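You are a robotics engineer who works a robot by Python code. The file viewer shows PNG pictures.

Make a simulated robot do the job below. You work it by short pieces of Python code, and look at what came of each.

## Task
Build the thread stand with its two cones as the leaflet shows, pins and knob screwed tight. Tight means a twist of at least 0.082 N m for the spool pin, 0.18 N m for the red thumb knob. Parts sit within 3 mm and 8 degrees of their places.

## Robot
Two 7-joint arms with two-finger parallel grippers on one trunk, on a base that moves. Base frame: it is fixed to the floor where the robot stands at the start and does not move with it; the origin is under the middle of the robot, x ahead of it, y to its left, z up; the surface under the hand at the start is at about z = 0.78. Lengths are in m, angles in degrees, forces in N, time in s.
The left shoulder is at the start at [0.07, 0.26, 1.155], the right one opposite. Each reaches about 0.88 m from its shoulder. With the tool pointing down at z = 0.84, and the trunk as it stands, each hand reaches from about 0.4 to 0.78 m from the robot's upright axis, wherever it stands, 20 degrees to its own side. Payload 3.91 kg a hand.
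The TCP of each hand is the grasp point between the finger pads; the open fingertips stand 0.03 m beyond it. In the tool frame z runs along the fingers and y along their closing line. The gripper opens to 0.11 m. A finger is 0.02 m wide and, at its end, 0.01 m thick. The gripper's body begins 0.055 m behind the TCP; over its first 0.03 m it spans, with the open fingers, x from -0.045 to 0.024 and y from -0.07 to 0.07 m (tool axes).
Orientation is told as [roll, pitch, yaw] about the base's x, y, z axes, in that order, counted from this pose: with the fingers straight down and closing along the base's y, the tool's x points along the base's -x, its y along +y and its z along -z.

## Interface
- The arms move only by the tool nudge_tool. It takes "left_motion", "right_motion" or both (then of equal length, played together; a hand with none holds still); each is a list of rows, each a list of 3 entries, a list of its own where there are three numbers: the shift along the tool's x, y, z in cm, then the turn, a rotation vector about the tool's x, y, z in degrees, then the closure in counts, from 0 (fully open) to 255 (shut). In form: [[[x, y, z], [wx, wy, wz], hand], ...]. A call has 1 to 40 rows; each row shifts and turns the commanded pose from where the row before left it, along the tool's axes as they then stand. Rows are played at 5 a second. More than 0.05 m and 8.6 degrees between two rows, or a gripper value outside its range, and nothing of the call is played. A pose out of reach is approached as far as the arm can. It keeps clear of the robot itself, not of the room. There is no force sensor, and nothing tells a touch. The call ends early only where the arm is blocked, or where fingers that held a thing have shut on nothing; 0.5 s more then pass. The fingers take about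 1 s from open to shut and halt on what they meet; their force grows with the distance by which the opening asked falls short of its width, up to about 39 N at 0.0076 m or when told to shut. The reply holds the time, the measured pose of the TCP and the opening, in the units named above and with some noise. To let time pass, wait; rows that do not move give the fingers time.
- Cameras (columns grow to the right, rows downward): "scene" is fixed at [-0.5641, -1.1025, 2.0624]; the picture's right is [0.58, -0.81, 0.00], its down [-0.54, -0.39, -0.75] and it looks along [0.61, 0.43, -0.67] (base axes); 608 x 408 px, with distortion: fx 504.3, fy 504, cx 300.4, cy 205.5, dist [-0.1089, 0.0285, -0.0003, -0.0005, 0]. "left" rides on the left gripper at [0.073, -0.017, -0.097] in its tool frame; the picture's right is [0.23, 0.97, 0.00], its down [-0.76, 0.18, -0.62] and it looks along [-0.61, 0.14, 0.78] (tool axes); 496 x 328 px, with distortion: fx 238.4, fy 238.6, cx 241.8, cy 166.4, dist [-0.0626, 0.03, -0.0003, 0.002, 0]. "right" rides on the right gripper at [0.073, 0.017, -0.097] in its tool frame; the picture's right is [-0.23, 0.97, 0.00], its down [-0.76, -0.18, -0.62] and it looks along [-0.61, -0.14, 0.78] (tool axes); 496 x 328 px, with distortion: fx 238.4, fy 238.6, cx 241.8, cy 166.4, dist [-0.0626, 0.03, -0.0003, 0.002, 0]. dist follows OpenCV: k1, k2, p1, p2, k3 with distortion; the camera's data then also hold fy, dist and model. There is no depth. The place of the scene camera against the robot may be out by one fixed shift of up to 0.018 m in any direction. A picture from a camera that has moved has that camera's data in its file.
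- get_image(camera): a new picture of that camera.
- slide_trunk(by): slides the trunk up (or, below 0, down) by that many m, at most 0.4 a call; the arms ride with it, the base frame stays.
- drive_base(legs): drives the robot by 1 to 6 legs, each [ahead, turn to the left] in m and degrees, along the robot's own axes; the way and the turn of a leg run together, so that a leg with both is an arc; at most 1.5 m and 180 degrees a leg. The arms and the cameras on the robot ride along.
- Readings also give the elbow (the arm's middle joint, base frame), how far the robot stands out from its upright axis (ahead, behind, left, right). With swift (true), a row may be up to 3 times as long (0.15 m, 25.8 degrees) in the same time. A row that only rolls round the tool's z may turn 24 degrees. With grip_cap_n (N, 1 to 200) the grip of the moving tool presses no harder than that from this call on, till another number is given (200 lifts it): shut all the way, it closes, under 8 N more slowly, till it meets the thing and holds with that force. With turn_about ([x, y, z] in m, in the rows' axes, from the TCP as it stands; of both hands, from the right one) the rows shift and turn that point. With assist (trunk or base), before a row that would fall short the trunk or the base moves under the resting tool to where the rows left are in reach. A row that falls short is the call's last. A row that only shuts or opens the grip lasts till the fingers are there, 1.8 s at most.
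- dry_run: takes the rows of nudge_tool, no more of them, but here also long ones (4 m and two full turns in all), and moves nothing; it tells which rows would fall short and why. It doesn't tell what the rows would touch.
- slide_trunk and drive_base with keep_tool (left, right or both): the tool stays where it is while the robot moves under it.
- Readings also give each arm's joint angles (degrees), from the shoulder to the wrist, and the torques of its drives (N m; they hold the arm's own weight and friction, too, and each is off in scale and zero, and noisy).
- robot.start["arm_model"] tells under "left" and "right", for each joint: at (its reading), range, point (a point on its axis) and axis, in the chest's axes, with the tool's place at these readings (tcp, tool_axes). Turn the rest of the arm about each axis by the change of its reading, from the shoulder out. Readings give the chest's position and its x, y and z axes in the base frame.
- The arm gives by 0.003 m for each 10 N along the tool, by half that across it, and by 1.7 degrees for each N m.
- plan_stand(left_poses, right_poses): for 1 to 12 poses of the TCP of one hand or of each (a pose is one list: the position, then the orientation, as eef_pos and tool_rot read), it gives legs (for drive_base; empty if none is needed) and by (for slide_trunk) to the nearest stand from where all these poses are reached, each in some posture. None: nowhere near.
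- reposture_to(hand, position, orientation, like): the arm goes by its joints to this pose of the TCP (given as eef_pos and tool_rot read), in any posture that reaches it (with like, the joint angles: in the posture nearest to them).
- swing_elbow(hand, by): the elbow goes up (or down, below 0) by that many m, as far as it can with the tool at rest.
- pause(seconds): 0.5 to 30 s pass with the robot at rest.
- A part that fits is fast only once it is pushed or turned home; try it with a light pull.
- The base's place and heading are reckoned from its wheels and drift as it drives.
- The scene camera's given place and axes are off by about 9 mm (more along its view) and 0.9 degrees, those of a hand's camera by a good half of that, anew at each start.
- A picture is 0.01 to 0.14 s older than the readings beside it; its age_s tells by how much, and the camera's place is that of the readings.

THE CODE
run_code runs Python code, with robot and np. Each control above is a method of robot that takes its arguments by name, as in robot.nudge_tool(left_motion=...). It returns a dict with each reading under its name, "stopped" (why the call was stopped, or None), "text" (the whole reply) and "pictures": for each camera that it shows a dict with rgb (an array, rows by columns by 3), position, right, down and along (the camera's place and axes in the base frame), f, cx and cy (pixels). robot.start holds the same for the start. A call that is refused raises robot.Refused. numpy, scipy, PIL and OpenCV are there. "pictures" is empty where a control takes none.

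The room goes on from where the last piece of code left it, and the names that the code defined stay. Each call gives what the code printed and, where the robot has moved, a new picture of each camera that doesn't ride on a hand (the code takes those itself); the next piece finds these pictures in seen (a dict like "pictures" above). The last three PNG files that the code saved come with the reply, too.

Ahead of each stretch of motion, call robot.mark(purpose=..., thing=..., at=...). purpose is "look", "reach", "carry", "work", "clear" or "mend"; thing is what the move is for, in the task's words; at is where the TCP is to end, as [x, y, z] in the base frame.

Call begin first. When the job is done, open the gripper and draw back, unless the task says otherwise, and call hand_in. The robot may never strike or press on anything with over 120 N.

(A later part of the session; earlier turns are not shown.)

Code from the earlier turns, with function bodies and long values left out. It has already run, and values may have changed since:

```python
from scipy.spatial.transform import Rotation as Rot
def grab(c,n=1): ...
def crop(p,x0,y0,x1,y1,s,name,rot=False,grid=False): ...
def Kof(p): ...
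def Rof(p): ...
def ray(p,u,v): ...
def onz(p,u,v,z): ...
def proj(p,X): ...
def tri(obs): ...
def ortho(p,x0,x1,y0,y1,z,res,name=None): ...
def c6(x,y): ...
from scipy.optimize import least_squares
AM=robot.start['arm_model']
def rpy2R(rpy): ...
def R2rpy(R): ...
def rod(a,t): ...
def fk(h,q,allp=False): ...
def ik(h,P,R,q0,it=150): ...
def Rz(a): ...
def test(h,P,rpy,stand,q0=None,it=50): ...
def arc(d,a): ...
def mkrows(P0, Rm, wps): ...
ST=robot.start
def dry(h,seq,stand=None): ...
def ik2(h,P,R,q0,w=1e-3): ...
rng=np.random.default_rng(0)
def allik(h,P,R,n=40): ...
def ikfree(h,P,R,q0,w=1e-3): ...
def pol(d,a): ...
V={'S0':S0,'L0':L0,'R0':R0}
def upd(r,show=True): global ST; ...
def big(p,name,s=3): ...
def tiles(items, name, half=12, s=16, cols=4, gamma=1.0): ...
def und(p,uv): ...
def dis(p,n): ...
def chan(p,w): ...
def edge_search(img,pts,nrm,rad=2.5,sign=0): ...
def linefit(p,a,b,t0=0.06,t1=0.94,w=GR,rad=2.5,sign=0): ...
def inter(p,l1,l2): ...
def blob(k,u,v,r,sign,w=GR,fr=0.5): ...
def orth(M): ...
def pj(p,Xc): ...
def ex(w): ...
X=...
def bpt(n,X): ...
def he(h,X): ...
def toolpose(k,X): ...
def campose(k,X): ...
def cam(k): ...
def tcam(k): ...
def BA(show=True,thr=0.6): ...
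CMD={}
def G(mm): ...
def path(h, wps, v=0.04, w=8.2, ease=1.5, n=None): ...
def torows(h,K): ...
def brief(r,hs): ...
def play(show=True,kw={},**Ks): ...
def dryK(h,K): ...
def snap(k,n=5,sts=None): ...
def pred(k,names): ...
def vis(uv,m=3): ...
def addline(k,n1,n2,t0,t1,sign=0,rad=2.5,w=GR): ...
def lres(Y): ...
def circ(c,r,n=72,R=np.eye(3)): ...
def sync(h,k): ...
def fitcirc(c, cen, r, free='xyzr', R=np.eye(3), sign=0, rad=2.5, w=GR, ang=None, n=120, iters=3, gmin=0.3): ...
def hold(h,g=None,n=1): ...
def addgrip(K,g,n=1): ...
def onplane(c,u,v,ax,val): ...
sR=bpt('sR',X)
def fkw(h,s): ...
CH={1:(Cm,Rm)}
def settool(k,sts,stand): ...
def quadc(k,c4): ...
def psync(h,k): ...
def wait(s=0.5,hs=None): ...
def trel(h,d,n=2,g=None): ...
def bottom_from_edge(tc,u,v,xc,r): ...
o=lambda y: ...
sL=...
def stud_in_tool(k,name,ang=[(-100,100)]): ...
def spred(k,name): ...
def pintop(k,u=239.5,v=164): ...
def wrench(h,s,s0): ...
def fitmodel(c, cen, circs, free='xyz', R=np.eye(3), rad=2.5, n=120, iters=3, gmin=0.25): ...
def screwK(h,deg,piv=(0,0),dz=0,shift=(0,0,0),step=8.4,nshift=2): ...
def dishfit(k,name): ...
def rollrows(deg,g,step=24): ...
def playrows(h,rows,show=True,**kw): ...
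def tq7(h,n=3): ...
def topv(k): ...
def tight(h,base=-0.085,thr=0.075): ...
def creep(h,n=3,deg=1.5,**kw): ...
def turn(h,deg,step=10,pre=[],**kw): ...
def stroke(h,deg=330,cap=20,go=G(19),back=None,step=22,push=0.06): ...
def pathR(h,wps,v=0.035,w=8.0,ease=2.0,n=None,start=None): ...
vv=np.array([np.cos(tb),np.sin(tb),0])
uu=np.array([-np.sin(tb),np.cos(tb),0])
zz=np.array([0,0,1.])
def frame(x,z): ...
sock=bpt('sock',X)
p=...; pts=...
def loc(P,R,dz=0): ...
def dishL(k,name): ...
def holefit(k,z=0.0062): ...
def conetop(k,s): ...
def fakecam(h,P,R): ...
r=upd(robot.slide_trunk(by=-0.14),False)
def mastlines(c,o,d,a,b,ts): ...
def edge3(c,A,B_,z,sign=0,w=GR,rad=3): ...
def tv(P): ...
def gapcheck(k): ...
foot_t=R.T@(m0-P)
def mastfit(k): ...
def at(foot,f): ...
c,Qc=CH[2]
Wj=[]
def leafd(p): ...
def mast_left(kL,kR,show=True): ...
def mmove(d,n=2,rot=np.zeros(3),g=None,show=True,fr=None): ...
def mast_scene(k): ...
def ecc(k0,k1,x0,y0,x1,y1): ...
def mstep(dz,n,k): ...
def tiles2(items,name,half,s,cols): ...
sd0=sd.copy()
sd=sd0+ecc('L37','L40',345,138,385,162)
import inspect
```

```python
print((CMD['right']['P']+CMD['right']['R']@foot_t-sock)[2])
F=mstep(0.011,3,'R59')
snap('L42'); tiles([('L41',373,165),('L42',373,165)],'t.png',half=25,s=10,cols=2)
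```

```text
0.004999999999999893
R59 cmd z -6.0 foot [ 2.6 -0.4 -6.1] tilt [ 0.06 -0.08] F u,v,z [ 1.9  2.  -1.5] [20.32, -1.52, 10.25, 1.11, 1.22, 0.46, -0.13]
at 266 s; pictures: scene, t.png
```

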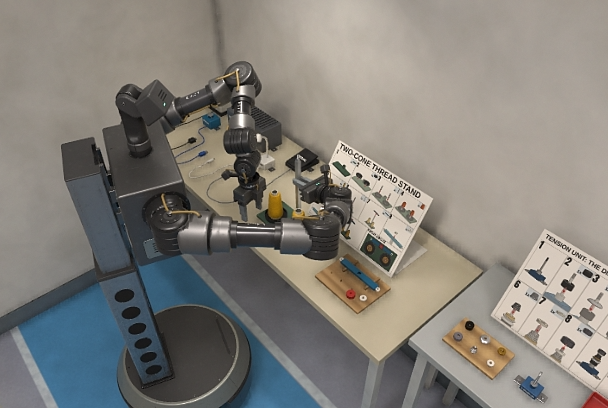

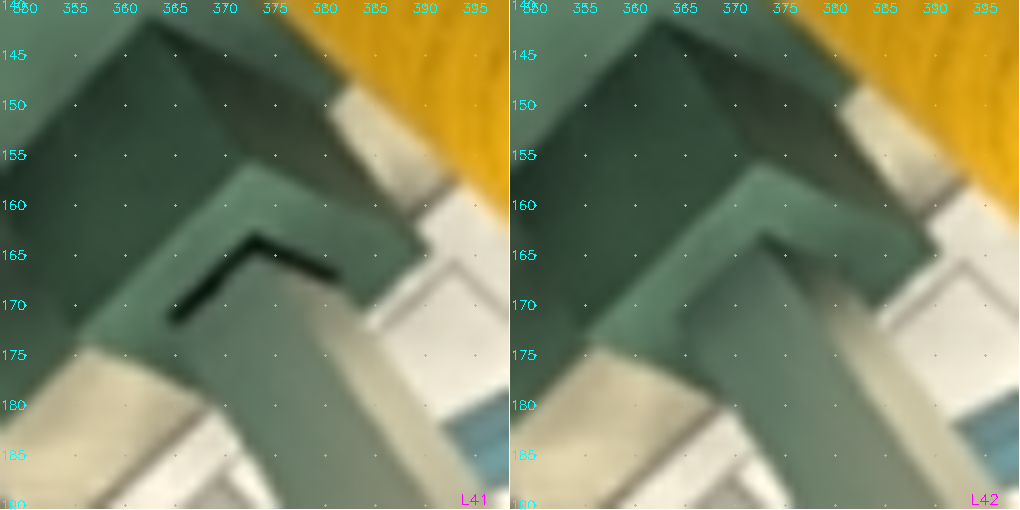

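```python
robot.mark(purpose="work",thing="mast",at=[0.536,-0.351,0.954])
F=mstep(0.027,5,'R60')
print(F)
F=mstep(0.011,4,'R61')
snap('L43'); tiles([('L42',373,165),('L43',373,165)],'t.png',half=25,s=10,cols=2); big(V['R61'],'r.png',2)
```

```text
R60 cmd z -33.0 foot [  2.4  -0.3 -29.8] tilt [-0.06 -0.32] F u,v,z [ 1.7  1.1 -8.1] [17.49, -1.56, 6.69, 0.98, 0.18, 0.35, -0.13]
-8.121530140400676
R61 cmd z -44.0 foot [  4.7   1.9 -30.6] tilt [-0.98 -0.79] F u,v,z [  2.6   3.3 -28.6] [8.61, -1.48, -2.52, -0.51, -3.02, -1.39, -0.27]
at 268 s; pictures: scene, t.png, r.png
```

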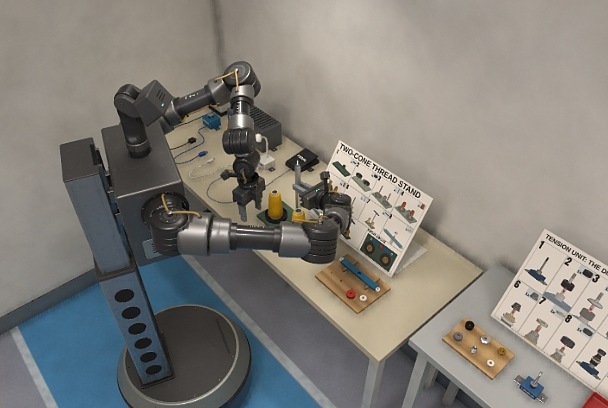

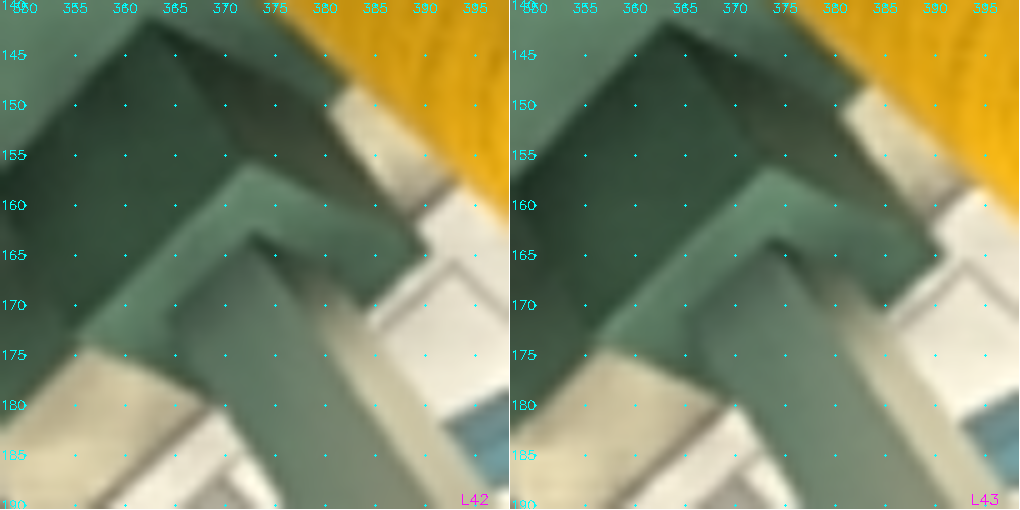

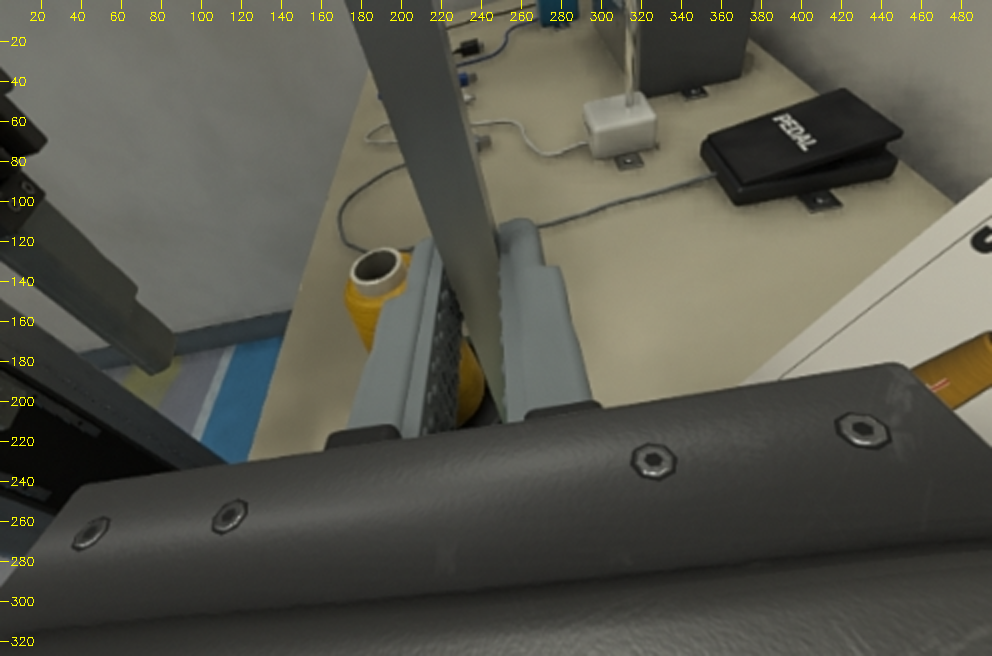

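```python
robot.mark(purpose="clear",thing="mast",at=[0.536,-0.351,0.954])
c_=CMD['right']; K=np.array([np.r_[c_['P']+zz*0.0135*a,c_['o'],255] for a in (0.5,1,1)]); K=addgrip(K,G(46))
play(right=K)
snap('R62'); snap('L44'); tiles([('L42',373,165),('L44',373,165)],'t.png',half=25,s=10,cols=2); big(V['L44'],'l.png',2); big(V['R62'],'r.png',2)
```

```text
t 269.5 stopped: None chest [0.0855, -0.0552, 1.1559]
  right [0.5368, -0.3507, 0.9533] [-0.7, 77.9, -105.9] w 0.0462 err mm [ 1.8 -0.5 -0.4] 
   q [86.4, 27.4, -114.2, 84.5, 6.9, 47.8, -104.8] tq [19.99, -1.97, 9.49, 1.23, 0.97, 0.42, -0.12]
  ** right joints allow a turn about the tool's z of [320.0, -90.0]
at 270 s; pictures: scene, t.png, l.png, r.png
```

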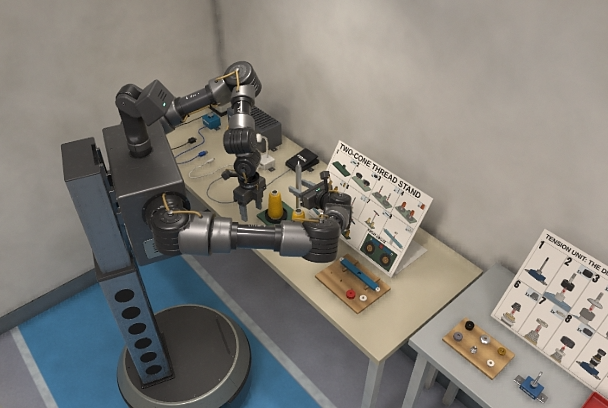

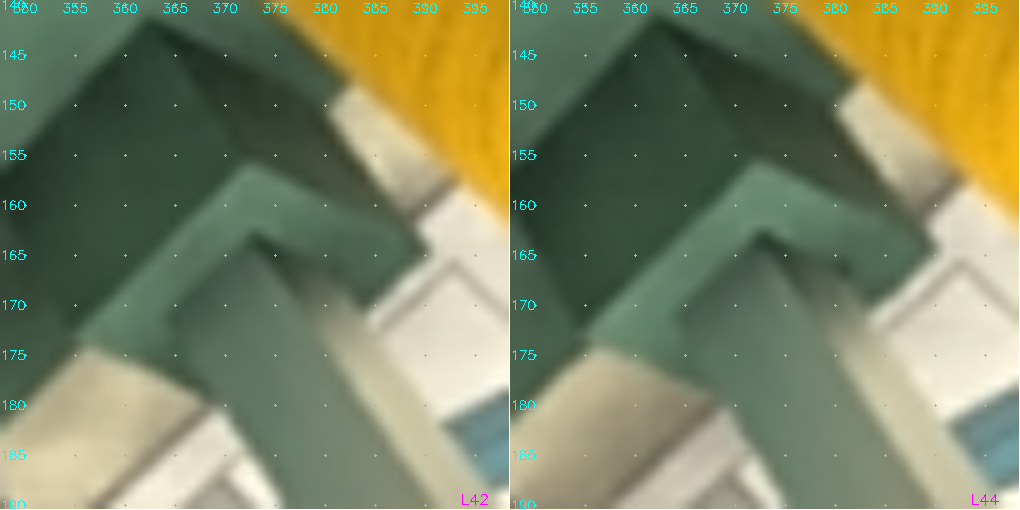

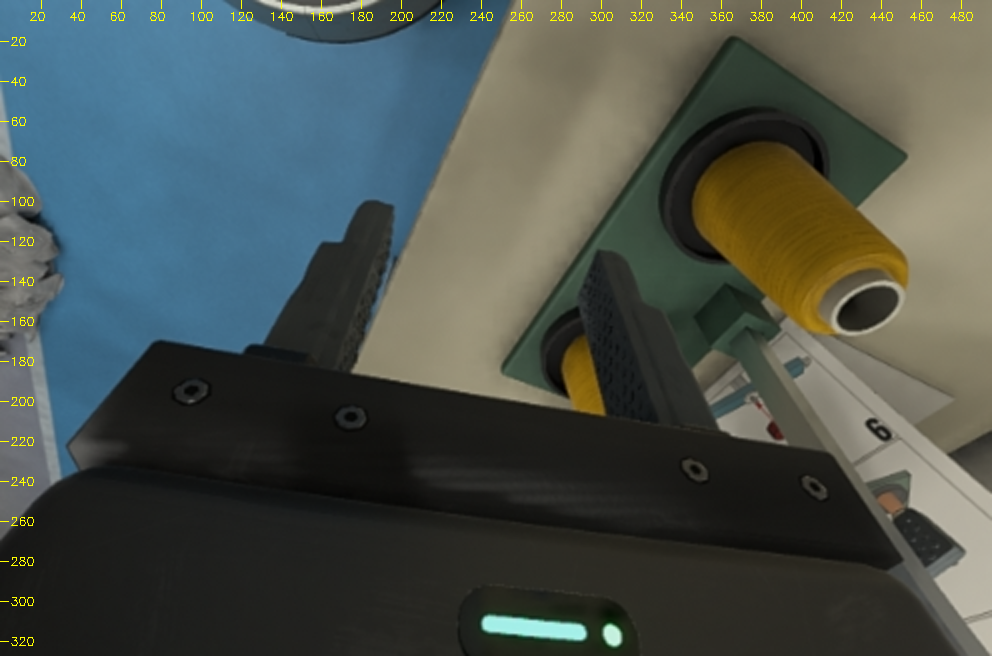

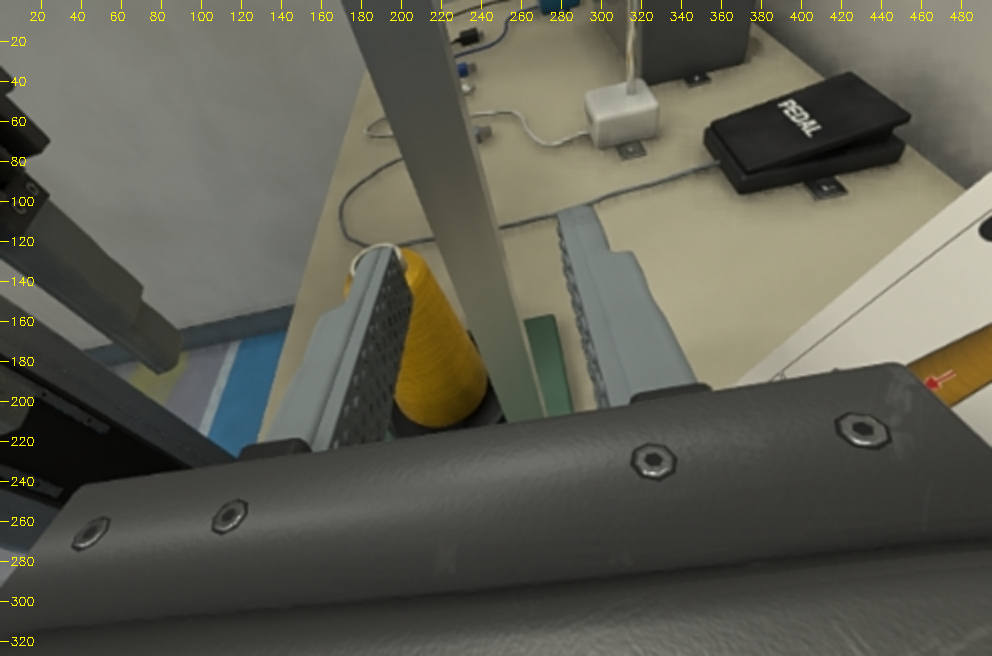

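```python
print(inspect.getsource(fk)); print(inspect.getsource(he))
print(CH[2], c, Qc)
top=np.r_[sock[:2],1.045]
qR=np.array(ST['right_joint angles']); qL=np.array(ST['left_joint angles'])
for P_,o_ in [(np.r_[sock[:2],1.06],[0,0,-105]),(np.r_[sock[:2],1.10],[0,0,-105]),(np.r_[ah[:2],0.825],[0,0,-105.6]),(np.r_[ah[:2],0.9],[0,0,-105.6])]:
    q,e,m=ik2('right',*loc(P_,rpy2R(o_)),np.array([94,25,-128,60,-60,37,-130.])); p,r,pts,axs=fk('right',q,True)
    print(np.round(q),round(e,4),round(m)); print(np.round(pts@Qc.T+c,3))
p,r,pts,axs=fk('left',qL,True); print(np.round(pts@Qc.T+c,3)); print(np.round((pts-p)@r,3))
print(AM['left']['range'],AM['right']['range'])
```

```text
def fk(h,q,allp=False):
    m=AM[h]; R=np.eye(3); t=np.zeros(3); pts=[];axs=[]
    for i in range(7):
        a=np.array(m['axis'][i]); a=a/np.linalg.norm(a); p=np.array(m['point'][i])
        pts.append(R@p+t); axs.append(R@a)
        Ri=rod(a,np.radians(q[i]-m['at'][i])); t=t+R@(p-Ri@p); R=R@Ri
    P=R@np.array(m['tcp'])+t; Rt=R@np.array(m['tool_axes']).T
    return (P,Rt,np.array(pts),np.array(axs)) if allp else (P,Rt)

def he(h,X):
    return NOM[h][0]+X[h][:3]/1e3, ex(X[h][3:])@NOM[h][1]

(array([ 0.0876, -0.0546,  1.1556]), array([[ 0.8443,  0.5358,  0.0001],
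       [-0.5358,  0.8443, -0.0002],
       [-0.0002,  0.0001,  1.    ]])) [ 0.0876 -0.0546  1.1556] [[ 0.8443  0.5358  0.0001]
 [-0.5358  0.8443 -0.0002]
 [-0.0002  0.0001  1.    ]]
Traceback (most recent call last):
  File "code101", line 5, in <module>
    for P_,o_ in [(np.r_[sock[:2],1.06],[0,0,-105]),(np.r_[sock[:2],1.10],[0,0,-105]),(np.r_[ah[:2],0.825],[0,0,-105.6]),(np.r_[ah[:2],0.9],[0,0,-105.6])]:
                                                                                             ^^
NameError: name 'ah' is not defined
at 270 s; pictures: none, as the robot has not moved
```

```python
ah=bpt('ah',X); print(ah,bpt('eyeL',X),bpt('eyeR',X),bpt('wa',X),bpt('knob',X))
for P_,o_ in [(np.r_[sock[:2],1.06],[0,0,-105]),(np.r_[sock[:2],1.10],[0,0,-105]),(np.r_[ah[:2],0.825],[0,0,-105.6]),(np.r_[ah[:2],0.9],[0,0,-105.6])]:
    q,e,m=ik2('right',*loc(P_,rpy2R(o_)),np.array([94,25,-128,60,-60,37,-130.])); p,r,pts,axs=fk('right',q,True)
    print(np.round(q),round(e,4),round(m)); print(np.round(pts@Qc.T+c,3))
p,r,pts,axs=fk('left',qL,True); print(np.round(pts@Qc.T+c,3)); print(np.round((pts-p)@r,3))
print(AM['left']['range'],AM['right']['range'])
```

```text
[ 0.4272 -0.6529  0.8067] [ 0.4496 -0.5724  0.8046] [ 0.4047 -0.7332  0.8044] [ 0.3518 -0.7106  0.7986] [ 0.3439 -0.6702  0.8033]
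[ 128.   -7. -122.   81.  -59.   43. -109.] 0.0 16
[[ 0.046 -0.25   1.156]
 [ 0.007 -0.312  1.156]
 [ 0.09  -0.348  1.225]
 [ 0.302 -0.414  1.372]
 [ 0.498 -0.305  1.307]
 [ 0.542 -0.334  1.25 ]
 [ 0.542 -0.334  1.195]]
[ 133.   -8. -123.   78.  -60.   49. -111.] 0.0 15
[[ 0.046 -0.25   1.156]
 [ 0.007 -0.312  1.156]
 [ 0.086 -0.343  1.232]
 [ 0.289 -0.399  1.394]
 [ 0.494 -0.3    1.341]
 [ 0.542 -0.334  1.29 ]
 [ 0.542 -0.334  1.235]]
[  99.   29. -126.   75.  -61.   15. -149.] 0.0 21
[[ 0.046 -0.25   1.156]
 [ 0.007 -0.312  1.156]
 [ 0.061 -0.41   1.171]
 [ 0.21  -0.631  1.191]
 [ 0.422 -0.633  1.09 ]
 [ 0.427 -0.653  1.015]
 [ 0.427 -0.653  0.96 ]]
[ 108.   29. -128.   79.  -64.   21. -147.] 0.0 19
[[ 0.046 -0.25   1.156]
 [ 0.007 -0.312  1.156]
 [ 0.057 -0.409  1.187]
 [ 0.2   -0.626  1.246]
 [ 0.419 -0.626  1.162]
 [ 0.427 -0.653  1.09 ]
 [ 0.427 -0.653  1.035]]
[[ 0.247  0.067  1.156]
 [ 0.286  0.128  1.156]
 [ 0.368  0.061  1.197]
 [ 0.542 -0.119  1.288]
 [ 0.364 -0.247  1.206]
 [ 0.371 -0.262  1.131]
 [ 0.371 -0.262  1.076]]
[[ 0.325 -0.135 -0.213]
 [ 0.387 -0.098 -0.213]
 [ 0.324 -0.014 -0.255]
 [ 0.15   0.167 -0.346]
 [ 0.015 -0.007 -0.266]
 [ 0.    -0.    -0.19 ]
 [-0.     0.    -0.135]]
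[[-66.0, 170.0], [-23.0, 147.0], [-147.0, 147.0], [2.0, 144.0], [-84.0, 84.0], [-115.0, 115.0], [-172.0, 172.0]] [[-66.0, 170.0], [-23.0, 147.0], [-147.0, 147.0], [2.0, 144.0], [-84.0, 84.0], [-115.0, 115.0], [-172.0, 172.0]]
at 270 s; pictures: none, as the robot has not moved
```

```python
def armspheres(h,q,w=0.064):
    p,r,pts,axs=fk(h,q,True); P=Qc@p+c; R=Qc@r; W=pts@Qc.T+c; S=[]
    sy=-1 if h=='left' else 1
    for z in (0.02,-0.01,-0.04):
        for s in (-1,1): S.append(np.r_[P+R@[0,s*(w/2+0.008),z],0.016])
    for z in (-0.085,-0.12):
        for y in (-0.04,0,0.04): S.append(np.r_[P+R@[-0.01,y,z],0.045])
    S.append(np.r_[P+R@[0.08,sy*0.017,-0.11],0.035]); S.append(np.r_[P+R@[0,0,-0.19],0.06])
    for a in np.linspace(0,1,5): S.append(np.r_[W[4]*(1-a)+W[3]*a,0.06])
    for a in (0.3,0.6): S.append(np.r_[W[3]*(1-a)+W[2]*a,0.065])
    return np.array(S)
def sdist(A,B): return (np.linalg.norm(A[:,None,:3]-B[None,:,:3],axis=2)-A[:,None,3]-B[None,:,3])
RS=[]
for z in (1.065,1.11):
    q,e,m=ik2('right',*loc(np.r_[sock[:2],z],rpy2R([0,0,-105])),np.array([128,-7,-122,81,-59,43,-109.]))
    for q7 in range(-170,171,30): q[6]=q7; RS.append(armspheres('right',q,0.046)[:13] if q7>-170 else armspheres('right',q,0.046))
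RS=np.vstack(RS)
ENV=[np.r_[top+uu*a+zz*z,0.018] for a in np.linspace(-0.09,0.09,9) for z in (-0.01,0.03)]+[np.r_[sock[:2],z,0.012] for z in np.arange(0.82,1.04,0.03)]
ENV+=[np.r_[s[:2],z,0.035] for s in (sL,sR) for z in (0.83,0.88)]+[[0.713,-0.02,0.934,0.08]]; ENV=np.array(ENV)
cL=tcam('L44')
def vis_margin(Pt):
    # Pt in left tool frame -> px margin from picture border and from gripper
    Xc=(Pt-cL['position'])@Rof(cL)
    if Xc[2]<0.03: return -200+1000*Xc[2],(0,0)
    u,v=proj(cL,Pt)[0]
    m=min(u,496-u,v,(170+(u-80)*0.164-v))
    for a,b in (((188,105),(155,175)),((303,130),(325,210))):
        a=np.array(a,float);b=np.array(b,float); t=np.clip((np.array([u,v])-a)@(b-a)/((b-a)@(b-a)),0,1); m=min(m,np.linalg.norm([u,v]-(a+t*(b-a)))-14-12*t)
    return m,(u,v)
lo,hi=np.array(AM['left']['range']).T
def evalL(q,show=False):
    p,r=fk('left',q); P=Qc@p+c; R=Qc@r; S=armspheres('left',q)
    cp=P+R@cL['position']; d=cp-top; dist=np.linalg.norm(d); el=np.degrees(np.arcsin(d[2]/dist)); az=np.degrees(np.arctan2(d@uu,-d@vv))
    m,uv=vis_margin(R.T@(top-P)); d1=sdist(S,RS).min(); d2=sdist(S,ENV).min(); d3=(S[:,2]-S[:,3]).min()-0.78; d4=((S[:16,:3]-c)@Qc[:,0]-S[:16,3]).min()-0.13
    rot=np.degrees(Rot.from_matrix(R@CMD['left']['R'].T).magnitude()); jm=np.minimum(q-lo,hi-q).min()
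    if show: print('P',np.round(P,3),'rpy',np.round(R2rpy(R)),'q',np.round(q),'dist %.3f el %.0f az %.0f'%(dist,el,az),'px',np.round(uv),'m %.0f'%m,'clear',np.round([d1,d2,d3,d4],3),'rot %.0f'%rot,'jm %.0f'%jm); return P,R
    pen=lambda x:max(0,x)
    return np.r_[pen(38-m)/5,pen(0.05-d1)*200,pen(0.04-d2)*200,pen(0.06-d3)*200,pen(0.04-d4)*200,pen(el-22)/3,pen(3-el)/3,pen(abs(az)-60)/4,pen(18-jm)/3,pen(dist-0.13)*25,rot/60,np.linalg.norm(P-CMD['left']['P'])*3,(q-qL)/150]
res=[]
for i in range(60):
    q0=np.clip(qL+rng.normal(0,35,7)*[1,1,1,1,1,1,2.5],lo+1,hi-1)
    s=least_squares(evalL,q0,bounds=(lo,hi),max_nfev=60,diff_step=None,x_scale=10); res.append((s.cost,s.x))
res.sort(key=lambda a:a[0]); shown=[]
for co,q in res:
    if any(np.abs(q-o).max()<20 for o in shown): continue
    shown.append(q); print(round(co,2),end=' '); evalL(q,True)
    if len(shown)>6: break
```

```text
9.79 P [ 0.366 -0.236  1.025] rpy [  19.    1. -115.] q [130. -11. -95. 131. -72.  13. 150.] dist 0.278 el 16 az 29 px [460. 179.] m 36 clear [0.043 0.119 0.197 0.046] rot 30 jm 12
10.67 P [ 0.336 -0.249  1.073] rpy [  15.   -5. -113.] q [146.  -8. -99. 129. -51.  20. 151.] dist 0.303 el 23 az 25 px [459. 141.] m 37 clear [0.045 0.144 0.248 0.038] rot 25 jm 15
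13.08 P [ 0.462 -0.199  1.03 ] rpy [-23.  68.  33.] q [  75.   54.  -76.  135.  -28.    7. -107.] dist 0.218 el 25 az 64 px [36. 36.] m 36 clear [0.052 0.038 0.219 0.174] rot 148 jm 9
15.5 P [ 0.602 -0.142  1.028] rpy [-22. -28. -40.] q [ 99.  52. -78. 132. -71.  -3. 160.] dist 0.286 el 8 az 72 px [ 61. 130.] m 37 clear [0.066 0.037 0.203 0.178] rot 58 jm 12
16.03 P [ 0.464 -0.159  1.158] rpy [-41. -42. -81.] q [ 97.  52. -64. 130. -49.  35. 133.] dist 0.328 el 23 az 67 px [373. 163.] m 37 clear [0.046 0.081 0.331 0.171] rot 56 jm 14
16.33 P [ 0.456 -0.162  1.158] rpy [-43. -41. -78.] q [ 83.  43. -38. 132. -67.  32. 137.] dist 0.329 el 24 az 65 px [374. 166.] m 37 clear [0.045 0.086 0.298 0.163] rot 56 jm 12
17.59 P [ 0.619 -0.147  1.059] rpy [ -3. -37. -50.] q [ 143.   33. -137.  135.  -39.  -13.  163.] dist 0.279 el 11 az 72 px [ 37. 126.] m 37 clear [0.047 0.039 0.246 0.154] rot 55 jm 9
at 270 s; pictures: none, as the robot has not moved
```

```python
def evalL2(q):
    r=evalL(q); r=r.copy(); r[9]*=2.0; r[10]*=0.7; r[6]=max(0,r[6]*3-12)/3; r[1]=max(0,r[1]-2); r[8]=max(0,r[8]-1.5); r[0]=max(0,r[0]-1); return r
res2=[]
for i in range(120):
    q0=np.clip(qL+rng.normal(0,40,7),lo+1,hi-1); q0[6]=rng.uniform(-160,160)
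    s=least_squares(evalL2,q0,bounds=(lo,hi),max_nfev=60,x_scale=10); res2.append((s.cost,s.x))
res2.sort(key=lambda a:a[0]); shown=[]
for co,q in res2:
    if any(np.abs(q-o).max()<20 for o in shown): continue
    shown.append(q); print(round(co,2),end=' '); evalL(q,True)
    if len(shown)>9: break
```

```text
9.57 P [ 0.423 -0.286  1.007] rpy [  25.   22. -146.] q [ 129.  -18. -105.  121.  -77.    4.  107.] dist 0.186 el 23 az 28 px [466.  30.] m 30 clear [0.032 0.064 0.179 0.075] rot 66 jm 5
9.86 P [ 0.422 -0.295  0.971] rpy [  32.  -22. -121.] q [ 133.  -14. -123.  134.  -45.  -31.  149.] dist 0.209 el -8 az 36 px [464. 202.] m 32 clear [0.034 0.055 0.139 0.1  ] rot 44 jm 9
12.03 P [ 0.449 -0.282  0.994] rpy [  29.   19. -159.] q [ 141.  -17. -124.  130.  -47.  -12.   98.] dist 0.161 el 19 az 44 px [470.  26.] m 26 clear [0.023 0.046 0.163 0.096] rot 78 jm 6
13.75 P [ 0.435 -0.242  1.042] rpy [ 62. -55. 180.] q [ 78.  47. -84. 139. -19. -12.  54.] dist 0.201 el -13 az 64 px [464.  76.] m 32 clear [0.034 0.035 0.184 0.162] rot 89 jm 5
14.39 P [ 0.431 -0.294  0.997] rpy [-41.  37.  38.] q [ 108.   17. -108.  139.  -42.  -45.  -75.] dist 0.183 el 23 az 13 px [ 26. 135.] m 26 clear [0.028 0.038 0.168 0.14 ] rot 148 jm 5
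14.58 P [ 0.399 -0.358  1.028] rpy [ 11. -65. -85.] q [ 120.  -14. -112.  135.  -73.  -60. -159.] dist 0.217 el -11 az 11 px [443. 197.] m 32 clear [0.032 0.055 0.185 0.079] rot 67 jm 9
15.99 P [ 0.45  -0.279  0.988] rpy [-36.  38.  53.] q [102.  14. -96. 142. -72. -45. -46.] dist 0.167 el 23 az 18 px [29. 43.] m 29 clear [0.027 0.034 0.161 0.133] rot 160 jm 2
16.47 P [ 0.421 -0.291  1.017] rpy [-49.  57.  27.] q [  75.   32.  -80.  140.  -33.  -41. -107.] dist 0.189 el 25 az 27 px [ 28. 134.] m 28 clear [0.03  0.035 0.197 0.147] rot 153 jm 4
17.13 P [ 0.434 -0.221  1.091] rpy [-141.  -60.   18.] q [ 36.  42. -53. 134.  -4.  11.  83.] dist 0.233 el -13 az 46 px [464. 167.] m 32 clear [0.037 0.034 0.089 0.138] rot 113 jm 10
18.06 P [ 0.498 -0.226  0.98 ] rpy [-37. -18.  22.] q [ 132.   -7. -128.  142.  -56.  -34.  -80.] dist 0.194 el 1 az 22 px [ 31. 118.] m 31 clear [0.03  0.032 0.146 0.105] rot 113 jm 2
at 270 s; pictures: none, as the robot has not moved
```

```python
def evalL3(q):
    r=evalL(q).copy(); r[9]*=1.5; r[6]=max(0,r[6]*3-3)/3; r[0]=max(0,r[0]); return r
s=least_squares(evalL3,np.array([133,-14,-123,134,-45,-31,149.]),bounds=(lo,hi),max_nfev=200,x_scale=10); PLo,RLo=evalL(s.x,True)
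KL=pathR('left',[(PLo,RLo,None)],v=0.02,w=5); print(len(KL)); print(dryK('left',KL))
ya=np.degrees(np.arctan2(*(bpt('eyeL',X)-bpt('eyeR',X))[[1,0]]))-180; print(ya)
cR=CMD['right']; R0=cR['R']
W1=[(cR['P']-uu*0.05+zz*0.008,R0,None),(cR['P']-uu*0.14+zz*0.005-vv*0.015,rpy2R([0,58,-105.3]),None),(np.r_[ah[:2],0.905]+uu*0.04,rpy2R([0,12,ya]),None),(np.r_[ah[:2],0.868],rpy2R([0,0,ya]),None)]
KR=pathR('right',W1); print(len(KR)); print(dryK('right',KR))
def handpts(P,R):
    pts=[[x,y,z] for x in (-0.045,0.024) for y in (-0.07,0.07) for z in (-0.055,-0.13)]+[[x,y,0.03] for x in (-.01,.01) for y in (-.035,.035)]+[[0.11,y,-0.1] for y in (-0.02,0.05)]
    return P+np.array(pts)@R.T
for k in KR:
    hp=handpts(k[:3],rpy2R(k[3:6])); print(np.round(k[:6],3),'leaf %.3f'%max(leafd(p) for p in hp),'zmin %.3f'%hp[:,2].min())
```

```text
P [ 0.422 -0.296  0.973] rpy [  32.  -22. -120.] q [ 133.  -13. -123.  134.  -45.  -30.  149.] dist 0.208 el -8 az 35 px [463. 199.] m 33 clear [0.032 0.055 0.141 0.101] rot 44 jm 10
11
every row is in reach
-105.62020146574143
14
every row is in reach
[   0.533   -0.358    0.956   -0.      77.699 -105.142] leaf -0.056 zmin 0.923
[   0.527   -0.383    0.96    -0.      77.699 -105.142] leaf -0.058 zmin 0.928
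[   0.516   -0.415    0.962   -0.007   76.43  -105.159] leaf -0.061 zmin 0.931
[   0.501   -0.445    0.961   -0.019   69.501 -105.225] leaf -0.070 zmin 0.938
[   0.489   -0.469    0.959   -0.009   61.694 -105.278] leaf -0.078 zmin 0.936
[   0.478   -0.495    0.957   -0.018   53.888 -105.342] leaf -0.085 zmin 0.931
[   0.469   -0.519    0.952   -0.036   46.081 -105.407] leaf -0.090 zmin 0.924
[   0.461   -0.541    0.945   -0.041   38.274 -105.462] leaf -0.092 zmin 0.915
[   0.454   -0.562    0.935   -0.036   30.467 -105.511] leaf -0.094 zmin 0.904
[   0.447   -0.583    0.923   -0.025   22.661 -105.557] leaf -0.093 zmin 0.892
[   0.44    -0.606    0.91    -0.008   14.854 -105.603] leaf -0.087 zmin 0.879
[   0.433   -0.63     0.892    0.       7.074 -105.62 ] leaf -0.079 zmin 0.861
[   0.429   -0.647    0.874    0.       1.738 -105.62 ] leaf -0.071 zmin 0.844
[   0.427   -0.653    0.868    0.       0.    -105.62 ] leaf -0.068 zmin 0.838
at 270 s; pictures: scene
```

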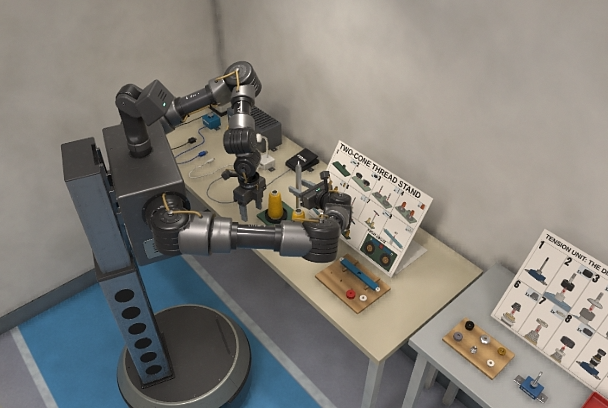

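```python
fc=fakecam('left',PLo,RLo); dd=fc['position']-top; dd/=np.linalg.norm(dd); PL2=PLo+0.015*dd+zz*0.008
fc=fakecam('left',PL2,RLo); print(PL2,fc['position'])
for n_,p in [('z-60',top-zz*.06),('z-20',top-zz*.02),('top',top),('z+20',top+zz*.02),('z+40',top+zz*.04),('u+30',top+uu*.03),('u-30',top-uu*.03),('u+95',top+uu*.095),('u-95',top-uu*.095),('sock',sock)]: print(n_,np.round(proj(fc,p)[0]))
q,e,m=ik2('left',*loc(PL2,RLo),s.x); evalL(q,True)
D=sdist(armspheres('left',q),RS); i,j=np.unravel_index(D.argmin(),D.shape); print(i,j,armspheres('left',q)[i],RS[j])
```

```text
[ 0.4127 -0.2849  0.9787] [ 0.4013 -0.1635  1.0238]
z-60 [405. 120.]
z-20 [437. 164.]
top [455. 189.]
z+20 [475. 216.]
z+40 [497. 244.]
u+30 [507. 173.]
u-30 [419. 200.]
u+95 [944.  75.]
u-95 [368. 217.]
sock [308. -10.]
P [ 0.413 -0.285  0.979] rpy [  32.  -22. -120.] q [ 127.  -10. -114.  137.  -59.  -30.  154.] dist 0.222 el -5 az 35 px [455. 189.] m 41 clear [0.038 0.067 0.147 0.084] rot 44 jm 7
11 163 [ 0.406  -0.2374  1.0962  0.045 ] [ 0.4684 -0.2986  1.175   0.035 ]
at 270 s; pictures: none, as the robot has not moved
```

```python
KL=pathR('left',[(PL2,RLo,None)],n=len(KR)); d_=dryK('left',KL); print(d_)
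if d_.startswith('every'):
    robot.mark(purpose="reach",thing="blue arm",at=[float(ah[0]),float(ah[1]),0.824])
    play(left=np.vstack([KL,KL[-1:]]),right=np.vstack([KR,KR[-1:]]))
    snap('R63'); snap('L45'); big(V['R63'],'r.png',3); big(V['L45'],'l.png',3)
```

```text
every row is in reach
t 272.9 stopped: None chest [0.0854, -0.0553, 1.1561]
  left [0.4131, -0.286, 0.9797] [31.8, -22.4, -120.2] w 0.0637 err mm [ 0.4 -1.1  1. ] 
   q [121.3, -7.7, -108.5, 137.5, -68.1, -29.4, 154.0] tq [17.37, 5.82, 5.04, -2.68, -0.79, -0.55, 0.06]
  right [0.4271, -0.6526, 0.8662] [0.1, 0.0, -105.8] w 0.0462 err mm [-0.1  0.3 -1.8] 
   q [105.3, 28.3, -129.9, 78.5, -60.4, 19.4, -146.1] tq [19.91, -2.41, 7.01, -2.39, -0.21, 0.19, -0.11]
  ** left joints allow a turn about the tool's z of [320.0, -10.0]
  ** right joints allow a turn about the tool's z of [330.0, -30.0]
at 273 s; pictures: scene, r.png, l.png
```

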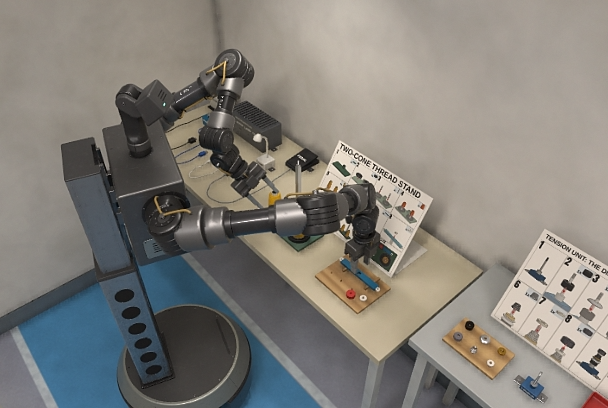

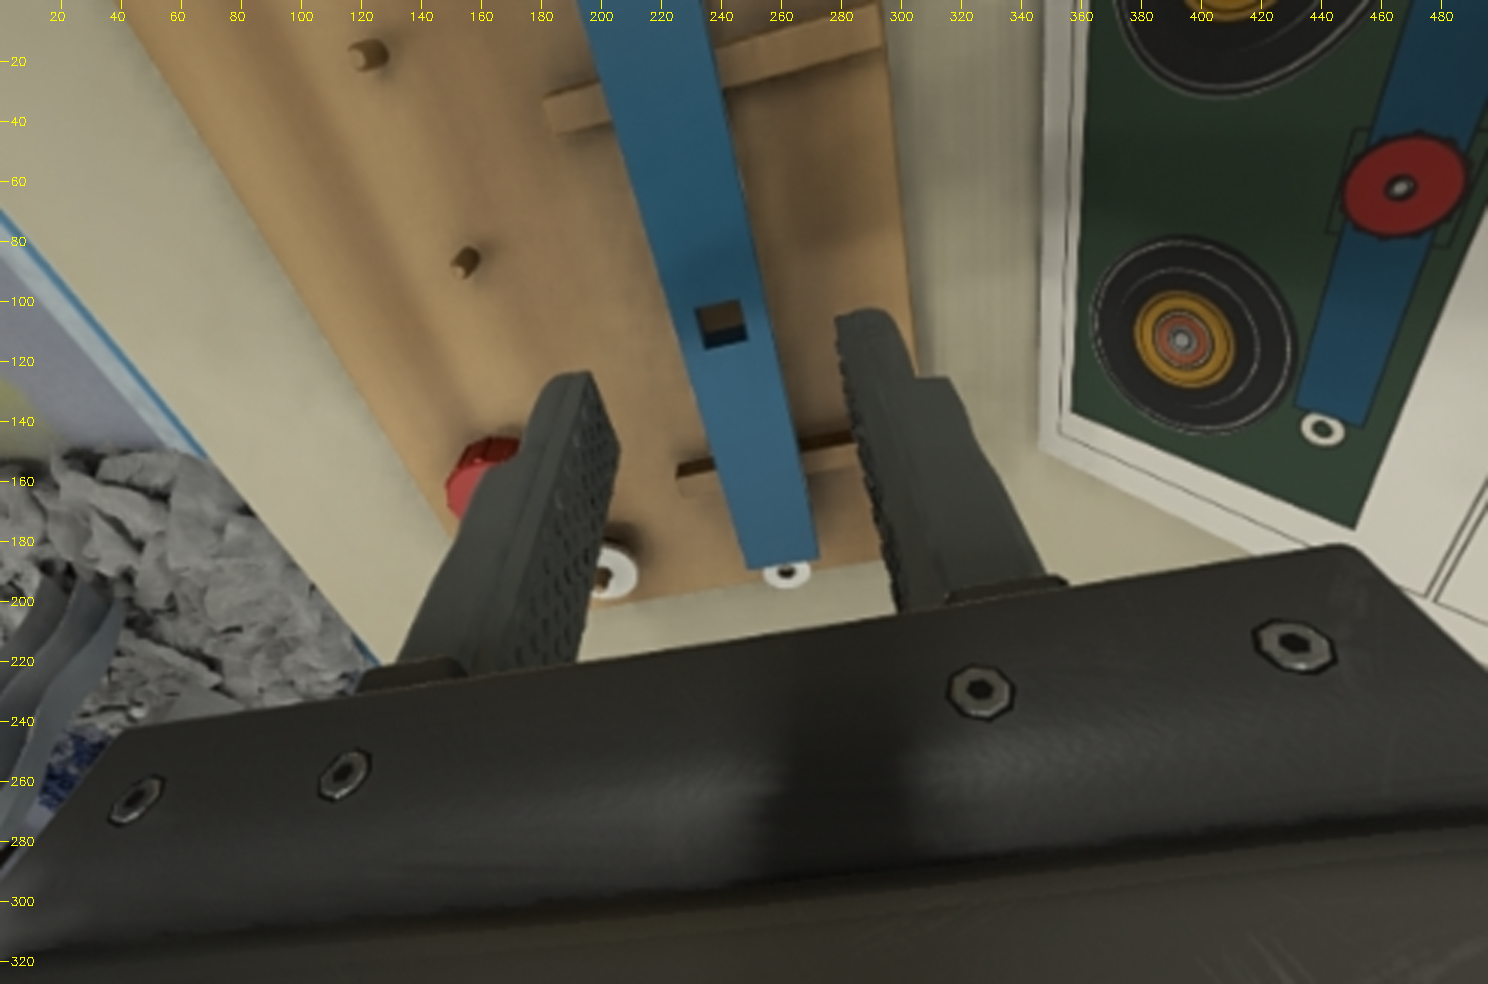

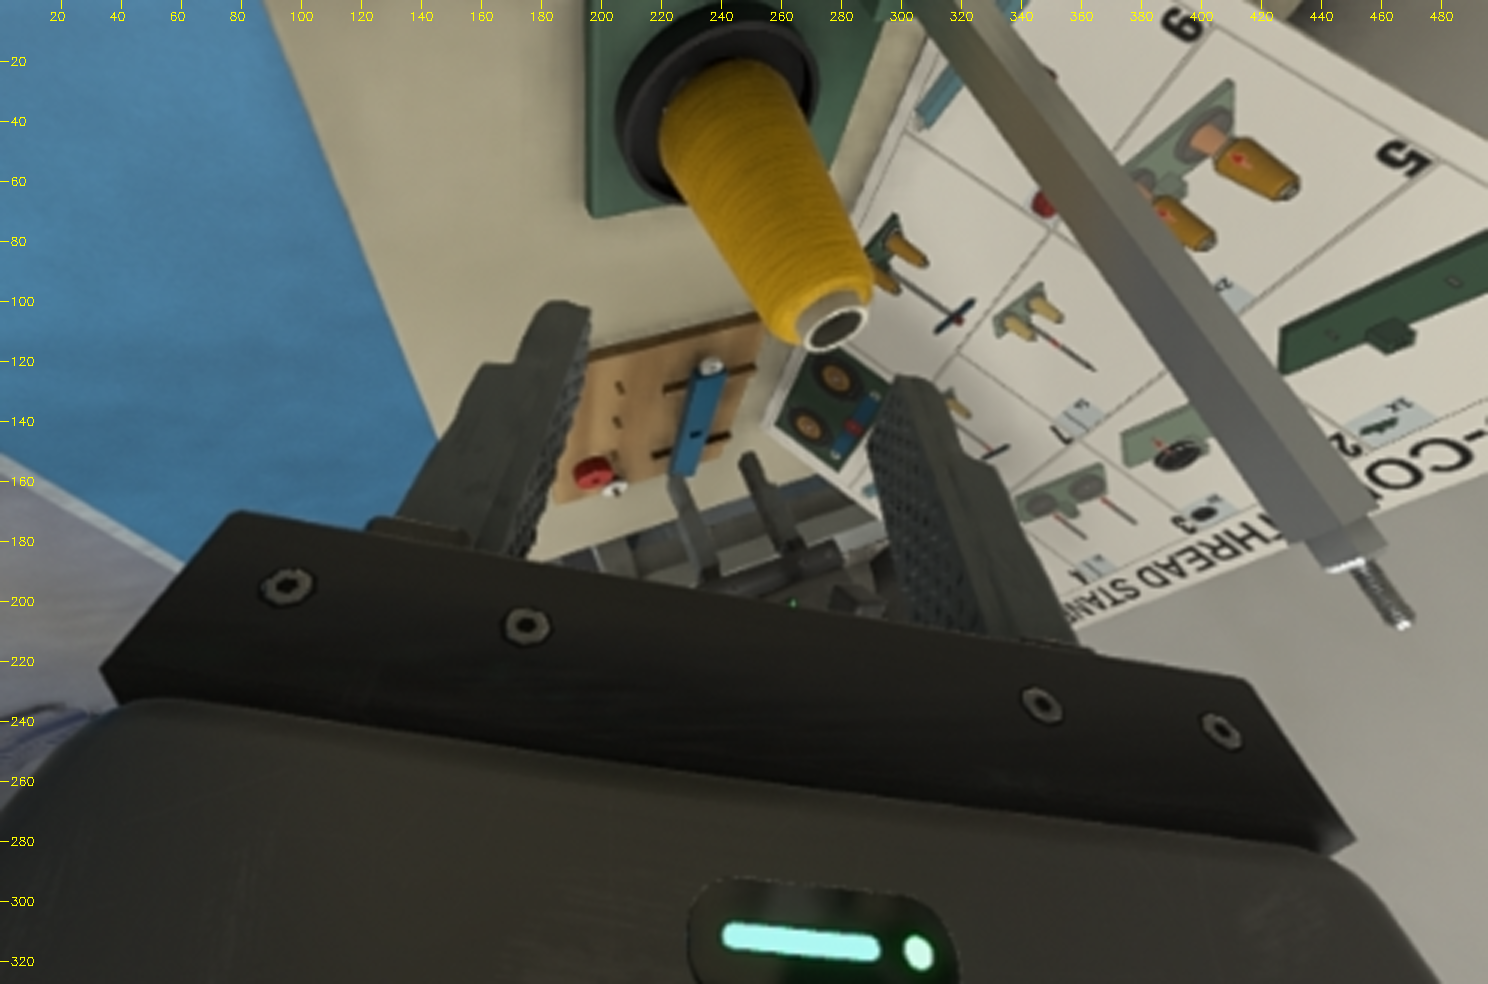

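```python
cR=cam('R63'); print(proj(cR,[ah,bpt('eyeR',X),bpt('wa',X),bpt('knob',X)]))
tiles([('R63',240,108,proj(cR,ah)),('R63',261,186,proj(cR,bpt('eyeR',X))),('L45',455,190,proj(cam('L45'),[np.r_[sock[:2],z] for z in (1.031,1.042,1.056)])),('L45',202,152)],'t.png',half=26,s=13,cols=2)
```

```text
[[240.6563 108.3259]
 [262.0697 190.9556]
 [200.7937 190.9433]
 [165.2022 167.8695]]
at 273 s; pictures: t.png
```

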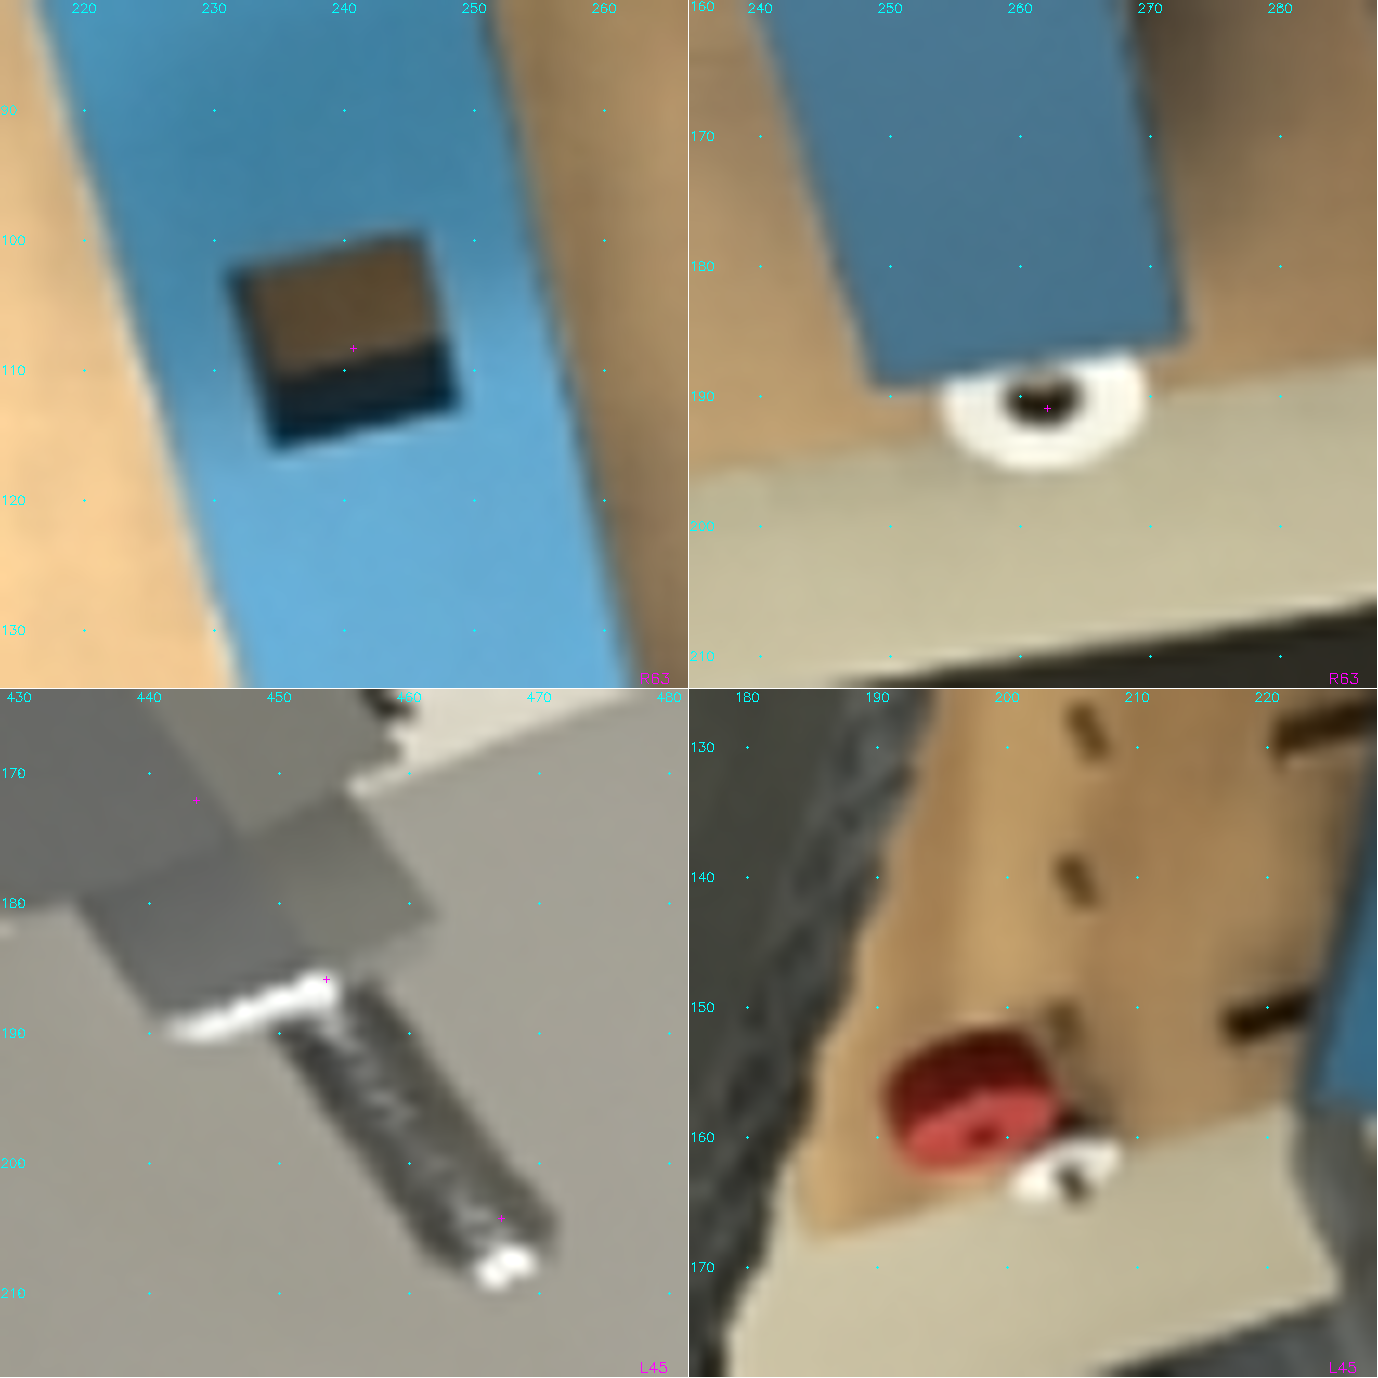

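```python
def sqfit(k,c4,w=(0,0,1),rad=2.0):
    L=[linefit(V[k],c4[i],c4[(i+1)%4],0.18,0.82,w=w,rad=rad) for i in range(4)]
    return np.array([inter(V[k],L[i-1],L[i]) for i in range(4)]).reshape(4,2)
h63=sqfit('R63',np.array([(230.7,102.2),(246.2,99.0),(249.2,113.0),(234.5,116.3)])); print(h63)
H=np.array([onz(cR,*p,ah[2]) for p in h63]); print(H.mean(0),np.linalg.norm(H-np.roll(H,1,0),axis=1))
ad=np.array([np.cos(np.radians(ya+180)),np.sin(np.radians(ya+180)),0]); an=np.cross(ad,zz)
for sg in (1,-1):
    E,_=edge3(cR,ah+an*sg*0.0105+ad*0.04,ah+an*sg*0.0105-ad*0.07,ah[2],w=(1,0,-1)); d=E[0]-E[1]; print(sg,np.round((E-ah)@an*1e3,2),np.degrees(np.arctan2(d[1],d[0]))-180)
P,R=toolpose('R63',X); print(P,R2rpy(R),R.T@(H.mean(0)-P))
# bottom edge of hole far wall
for p in [(235.3,110.8),(247.5,107.6)]:
    o,d=ray(cR,*p); t=((H[2]+H[3])/2-o)@ad/(d@ad); print(o+d*t)
```

```text
[[230.8239 102.6597]
 [246.0538  98.8035]
 [249.0862 112.9403]
 [234.4531 116.126 ]]
[ 0.427  -0.6523  0.8067] [0.0103 0.0107 0.0106 0.0106]
1 [10.73 10.84] -105.56464998867334
-1 [-11.08 -11.15] -105.65675054132562
[ 0.4273 -0.6522  0.8665] [   0.0416   -0.0249 -105.7675] [-0.0002 -0.0002  0.0598]
[ 0.4208 -0.656   0.7982]
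[ 0.4297 -0.6585  0.7973]
at 273 s; pictures: none, as the robot has not moved
```

```python
K=path('right',[(np.r_[ah[:2],0.826],ya+0.1,G(36))],v=0.02); K=np.vstack([K,K[-1:]]); K=addgrip(K,255)
play(right=K,kw=dict(grip_cap_n=30)); snap('R64'); big(V['R64'],'r.png',3)
```

```text
t 275.1 stopped: None chest [0.0854, -0.0554, 1.1561]
  right [0.4272, -0.6515, 0.8254] [-0.2, 0.1, -105.9] w 0.0214 err mm [ 0.   1.4 -0.6] 
   q [100.6, 27.6, -130.3, 76.1, -57.5, 17.3, -146.4] tq [20.29, -2.24, 7.25, -1.3, -0.28, 0.14, -0.09]
  ** right joints allow a turn about the tool's z of [330.0, -30.0]
at 275 s; pictures: scene, r.png
```

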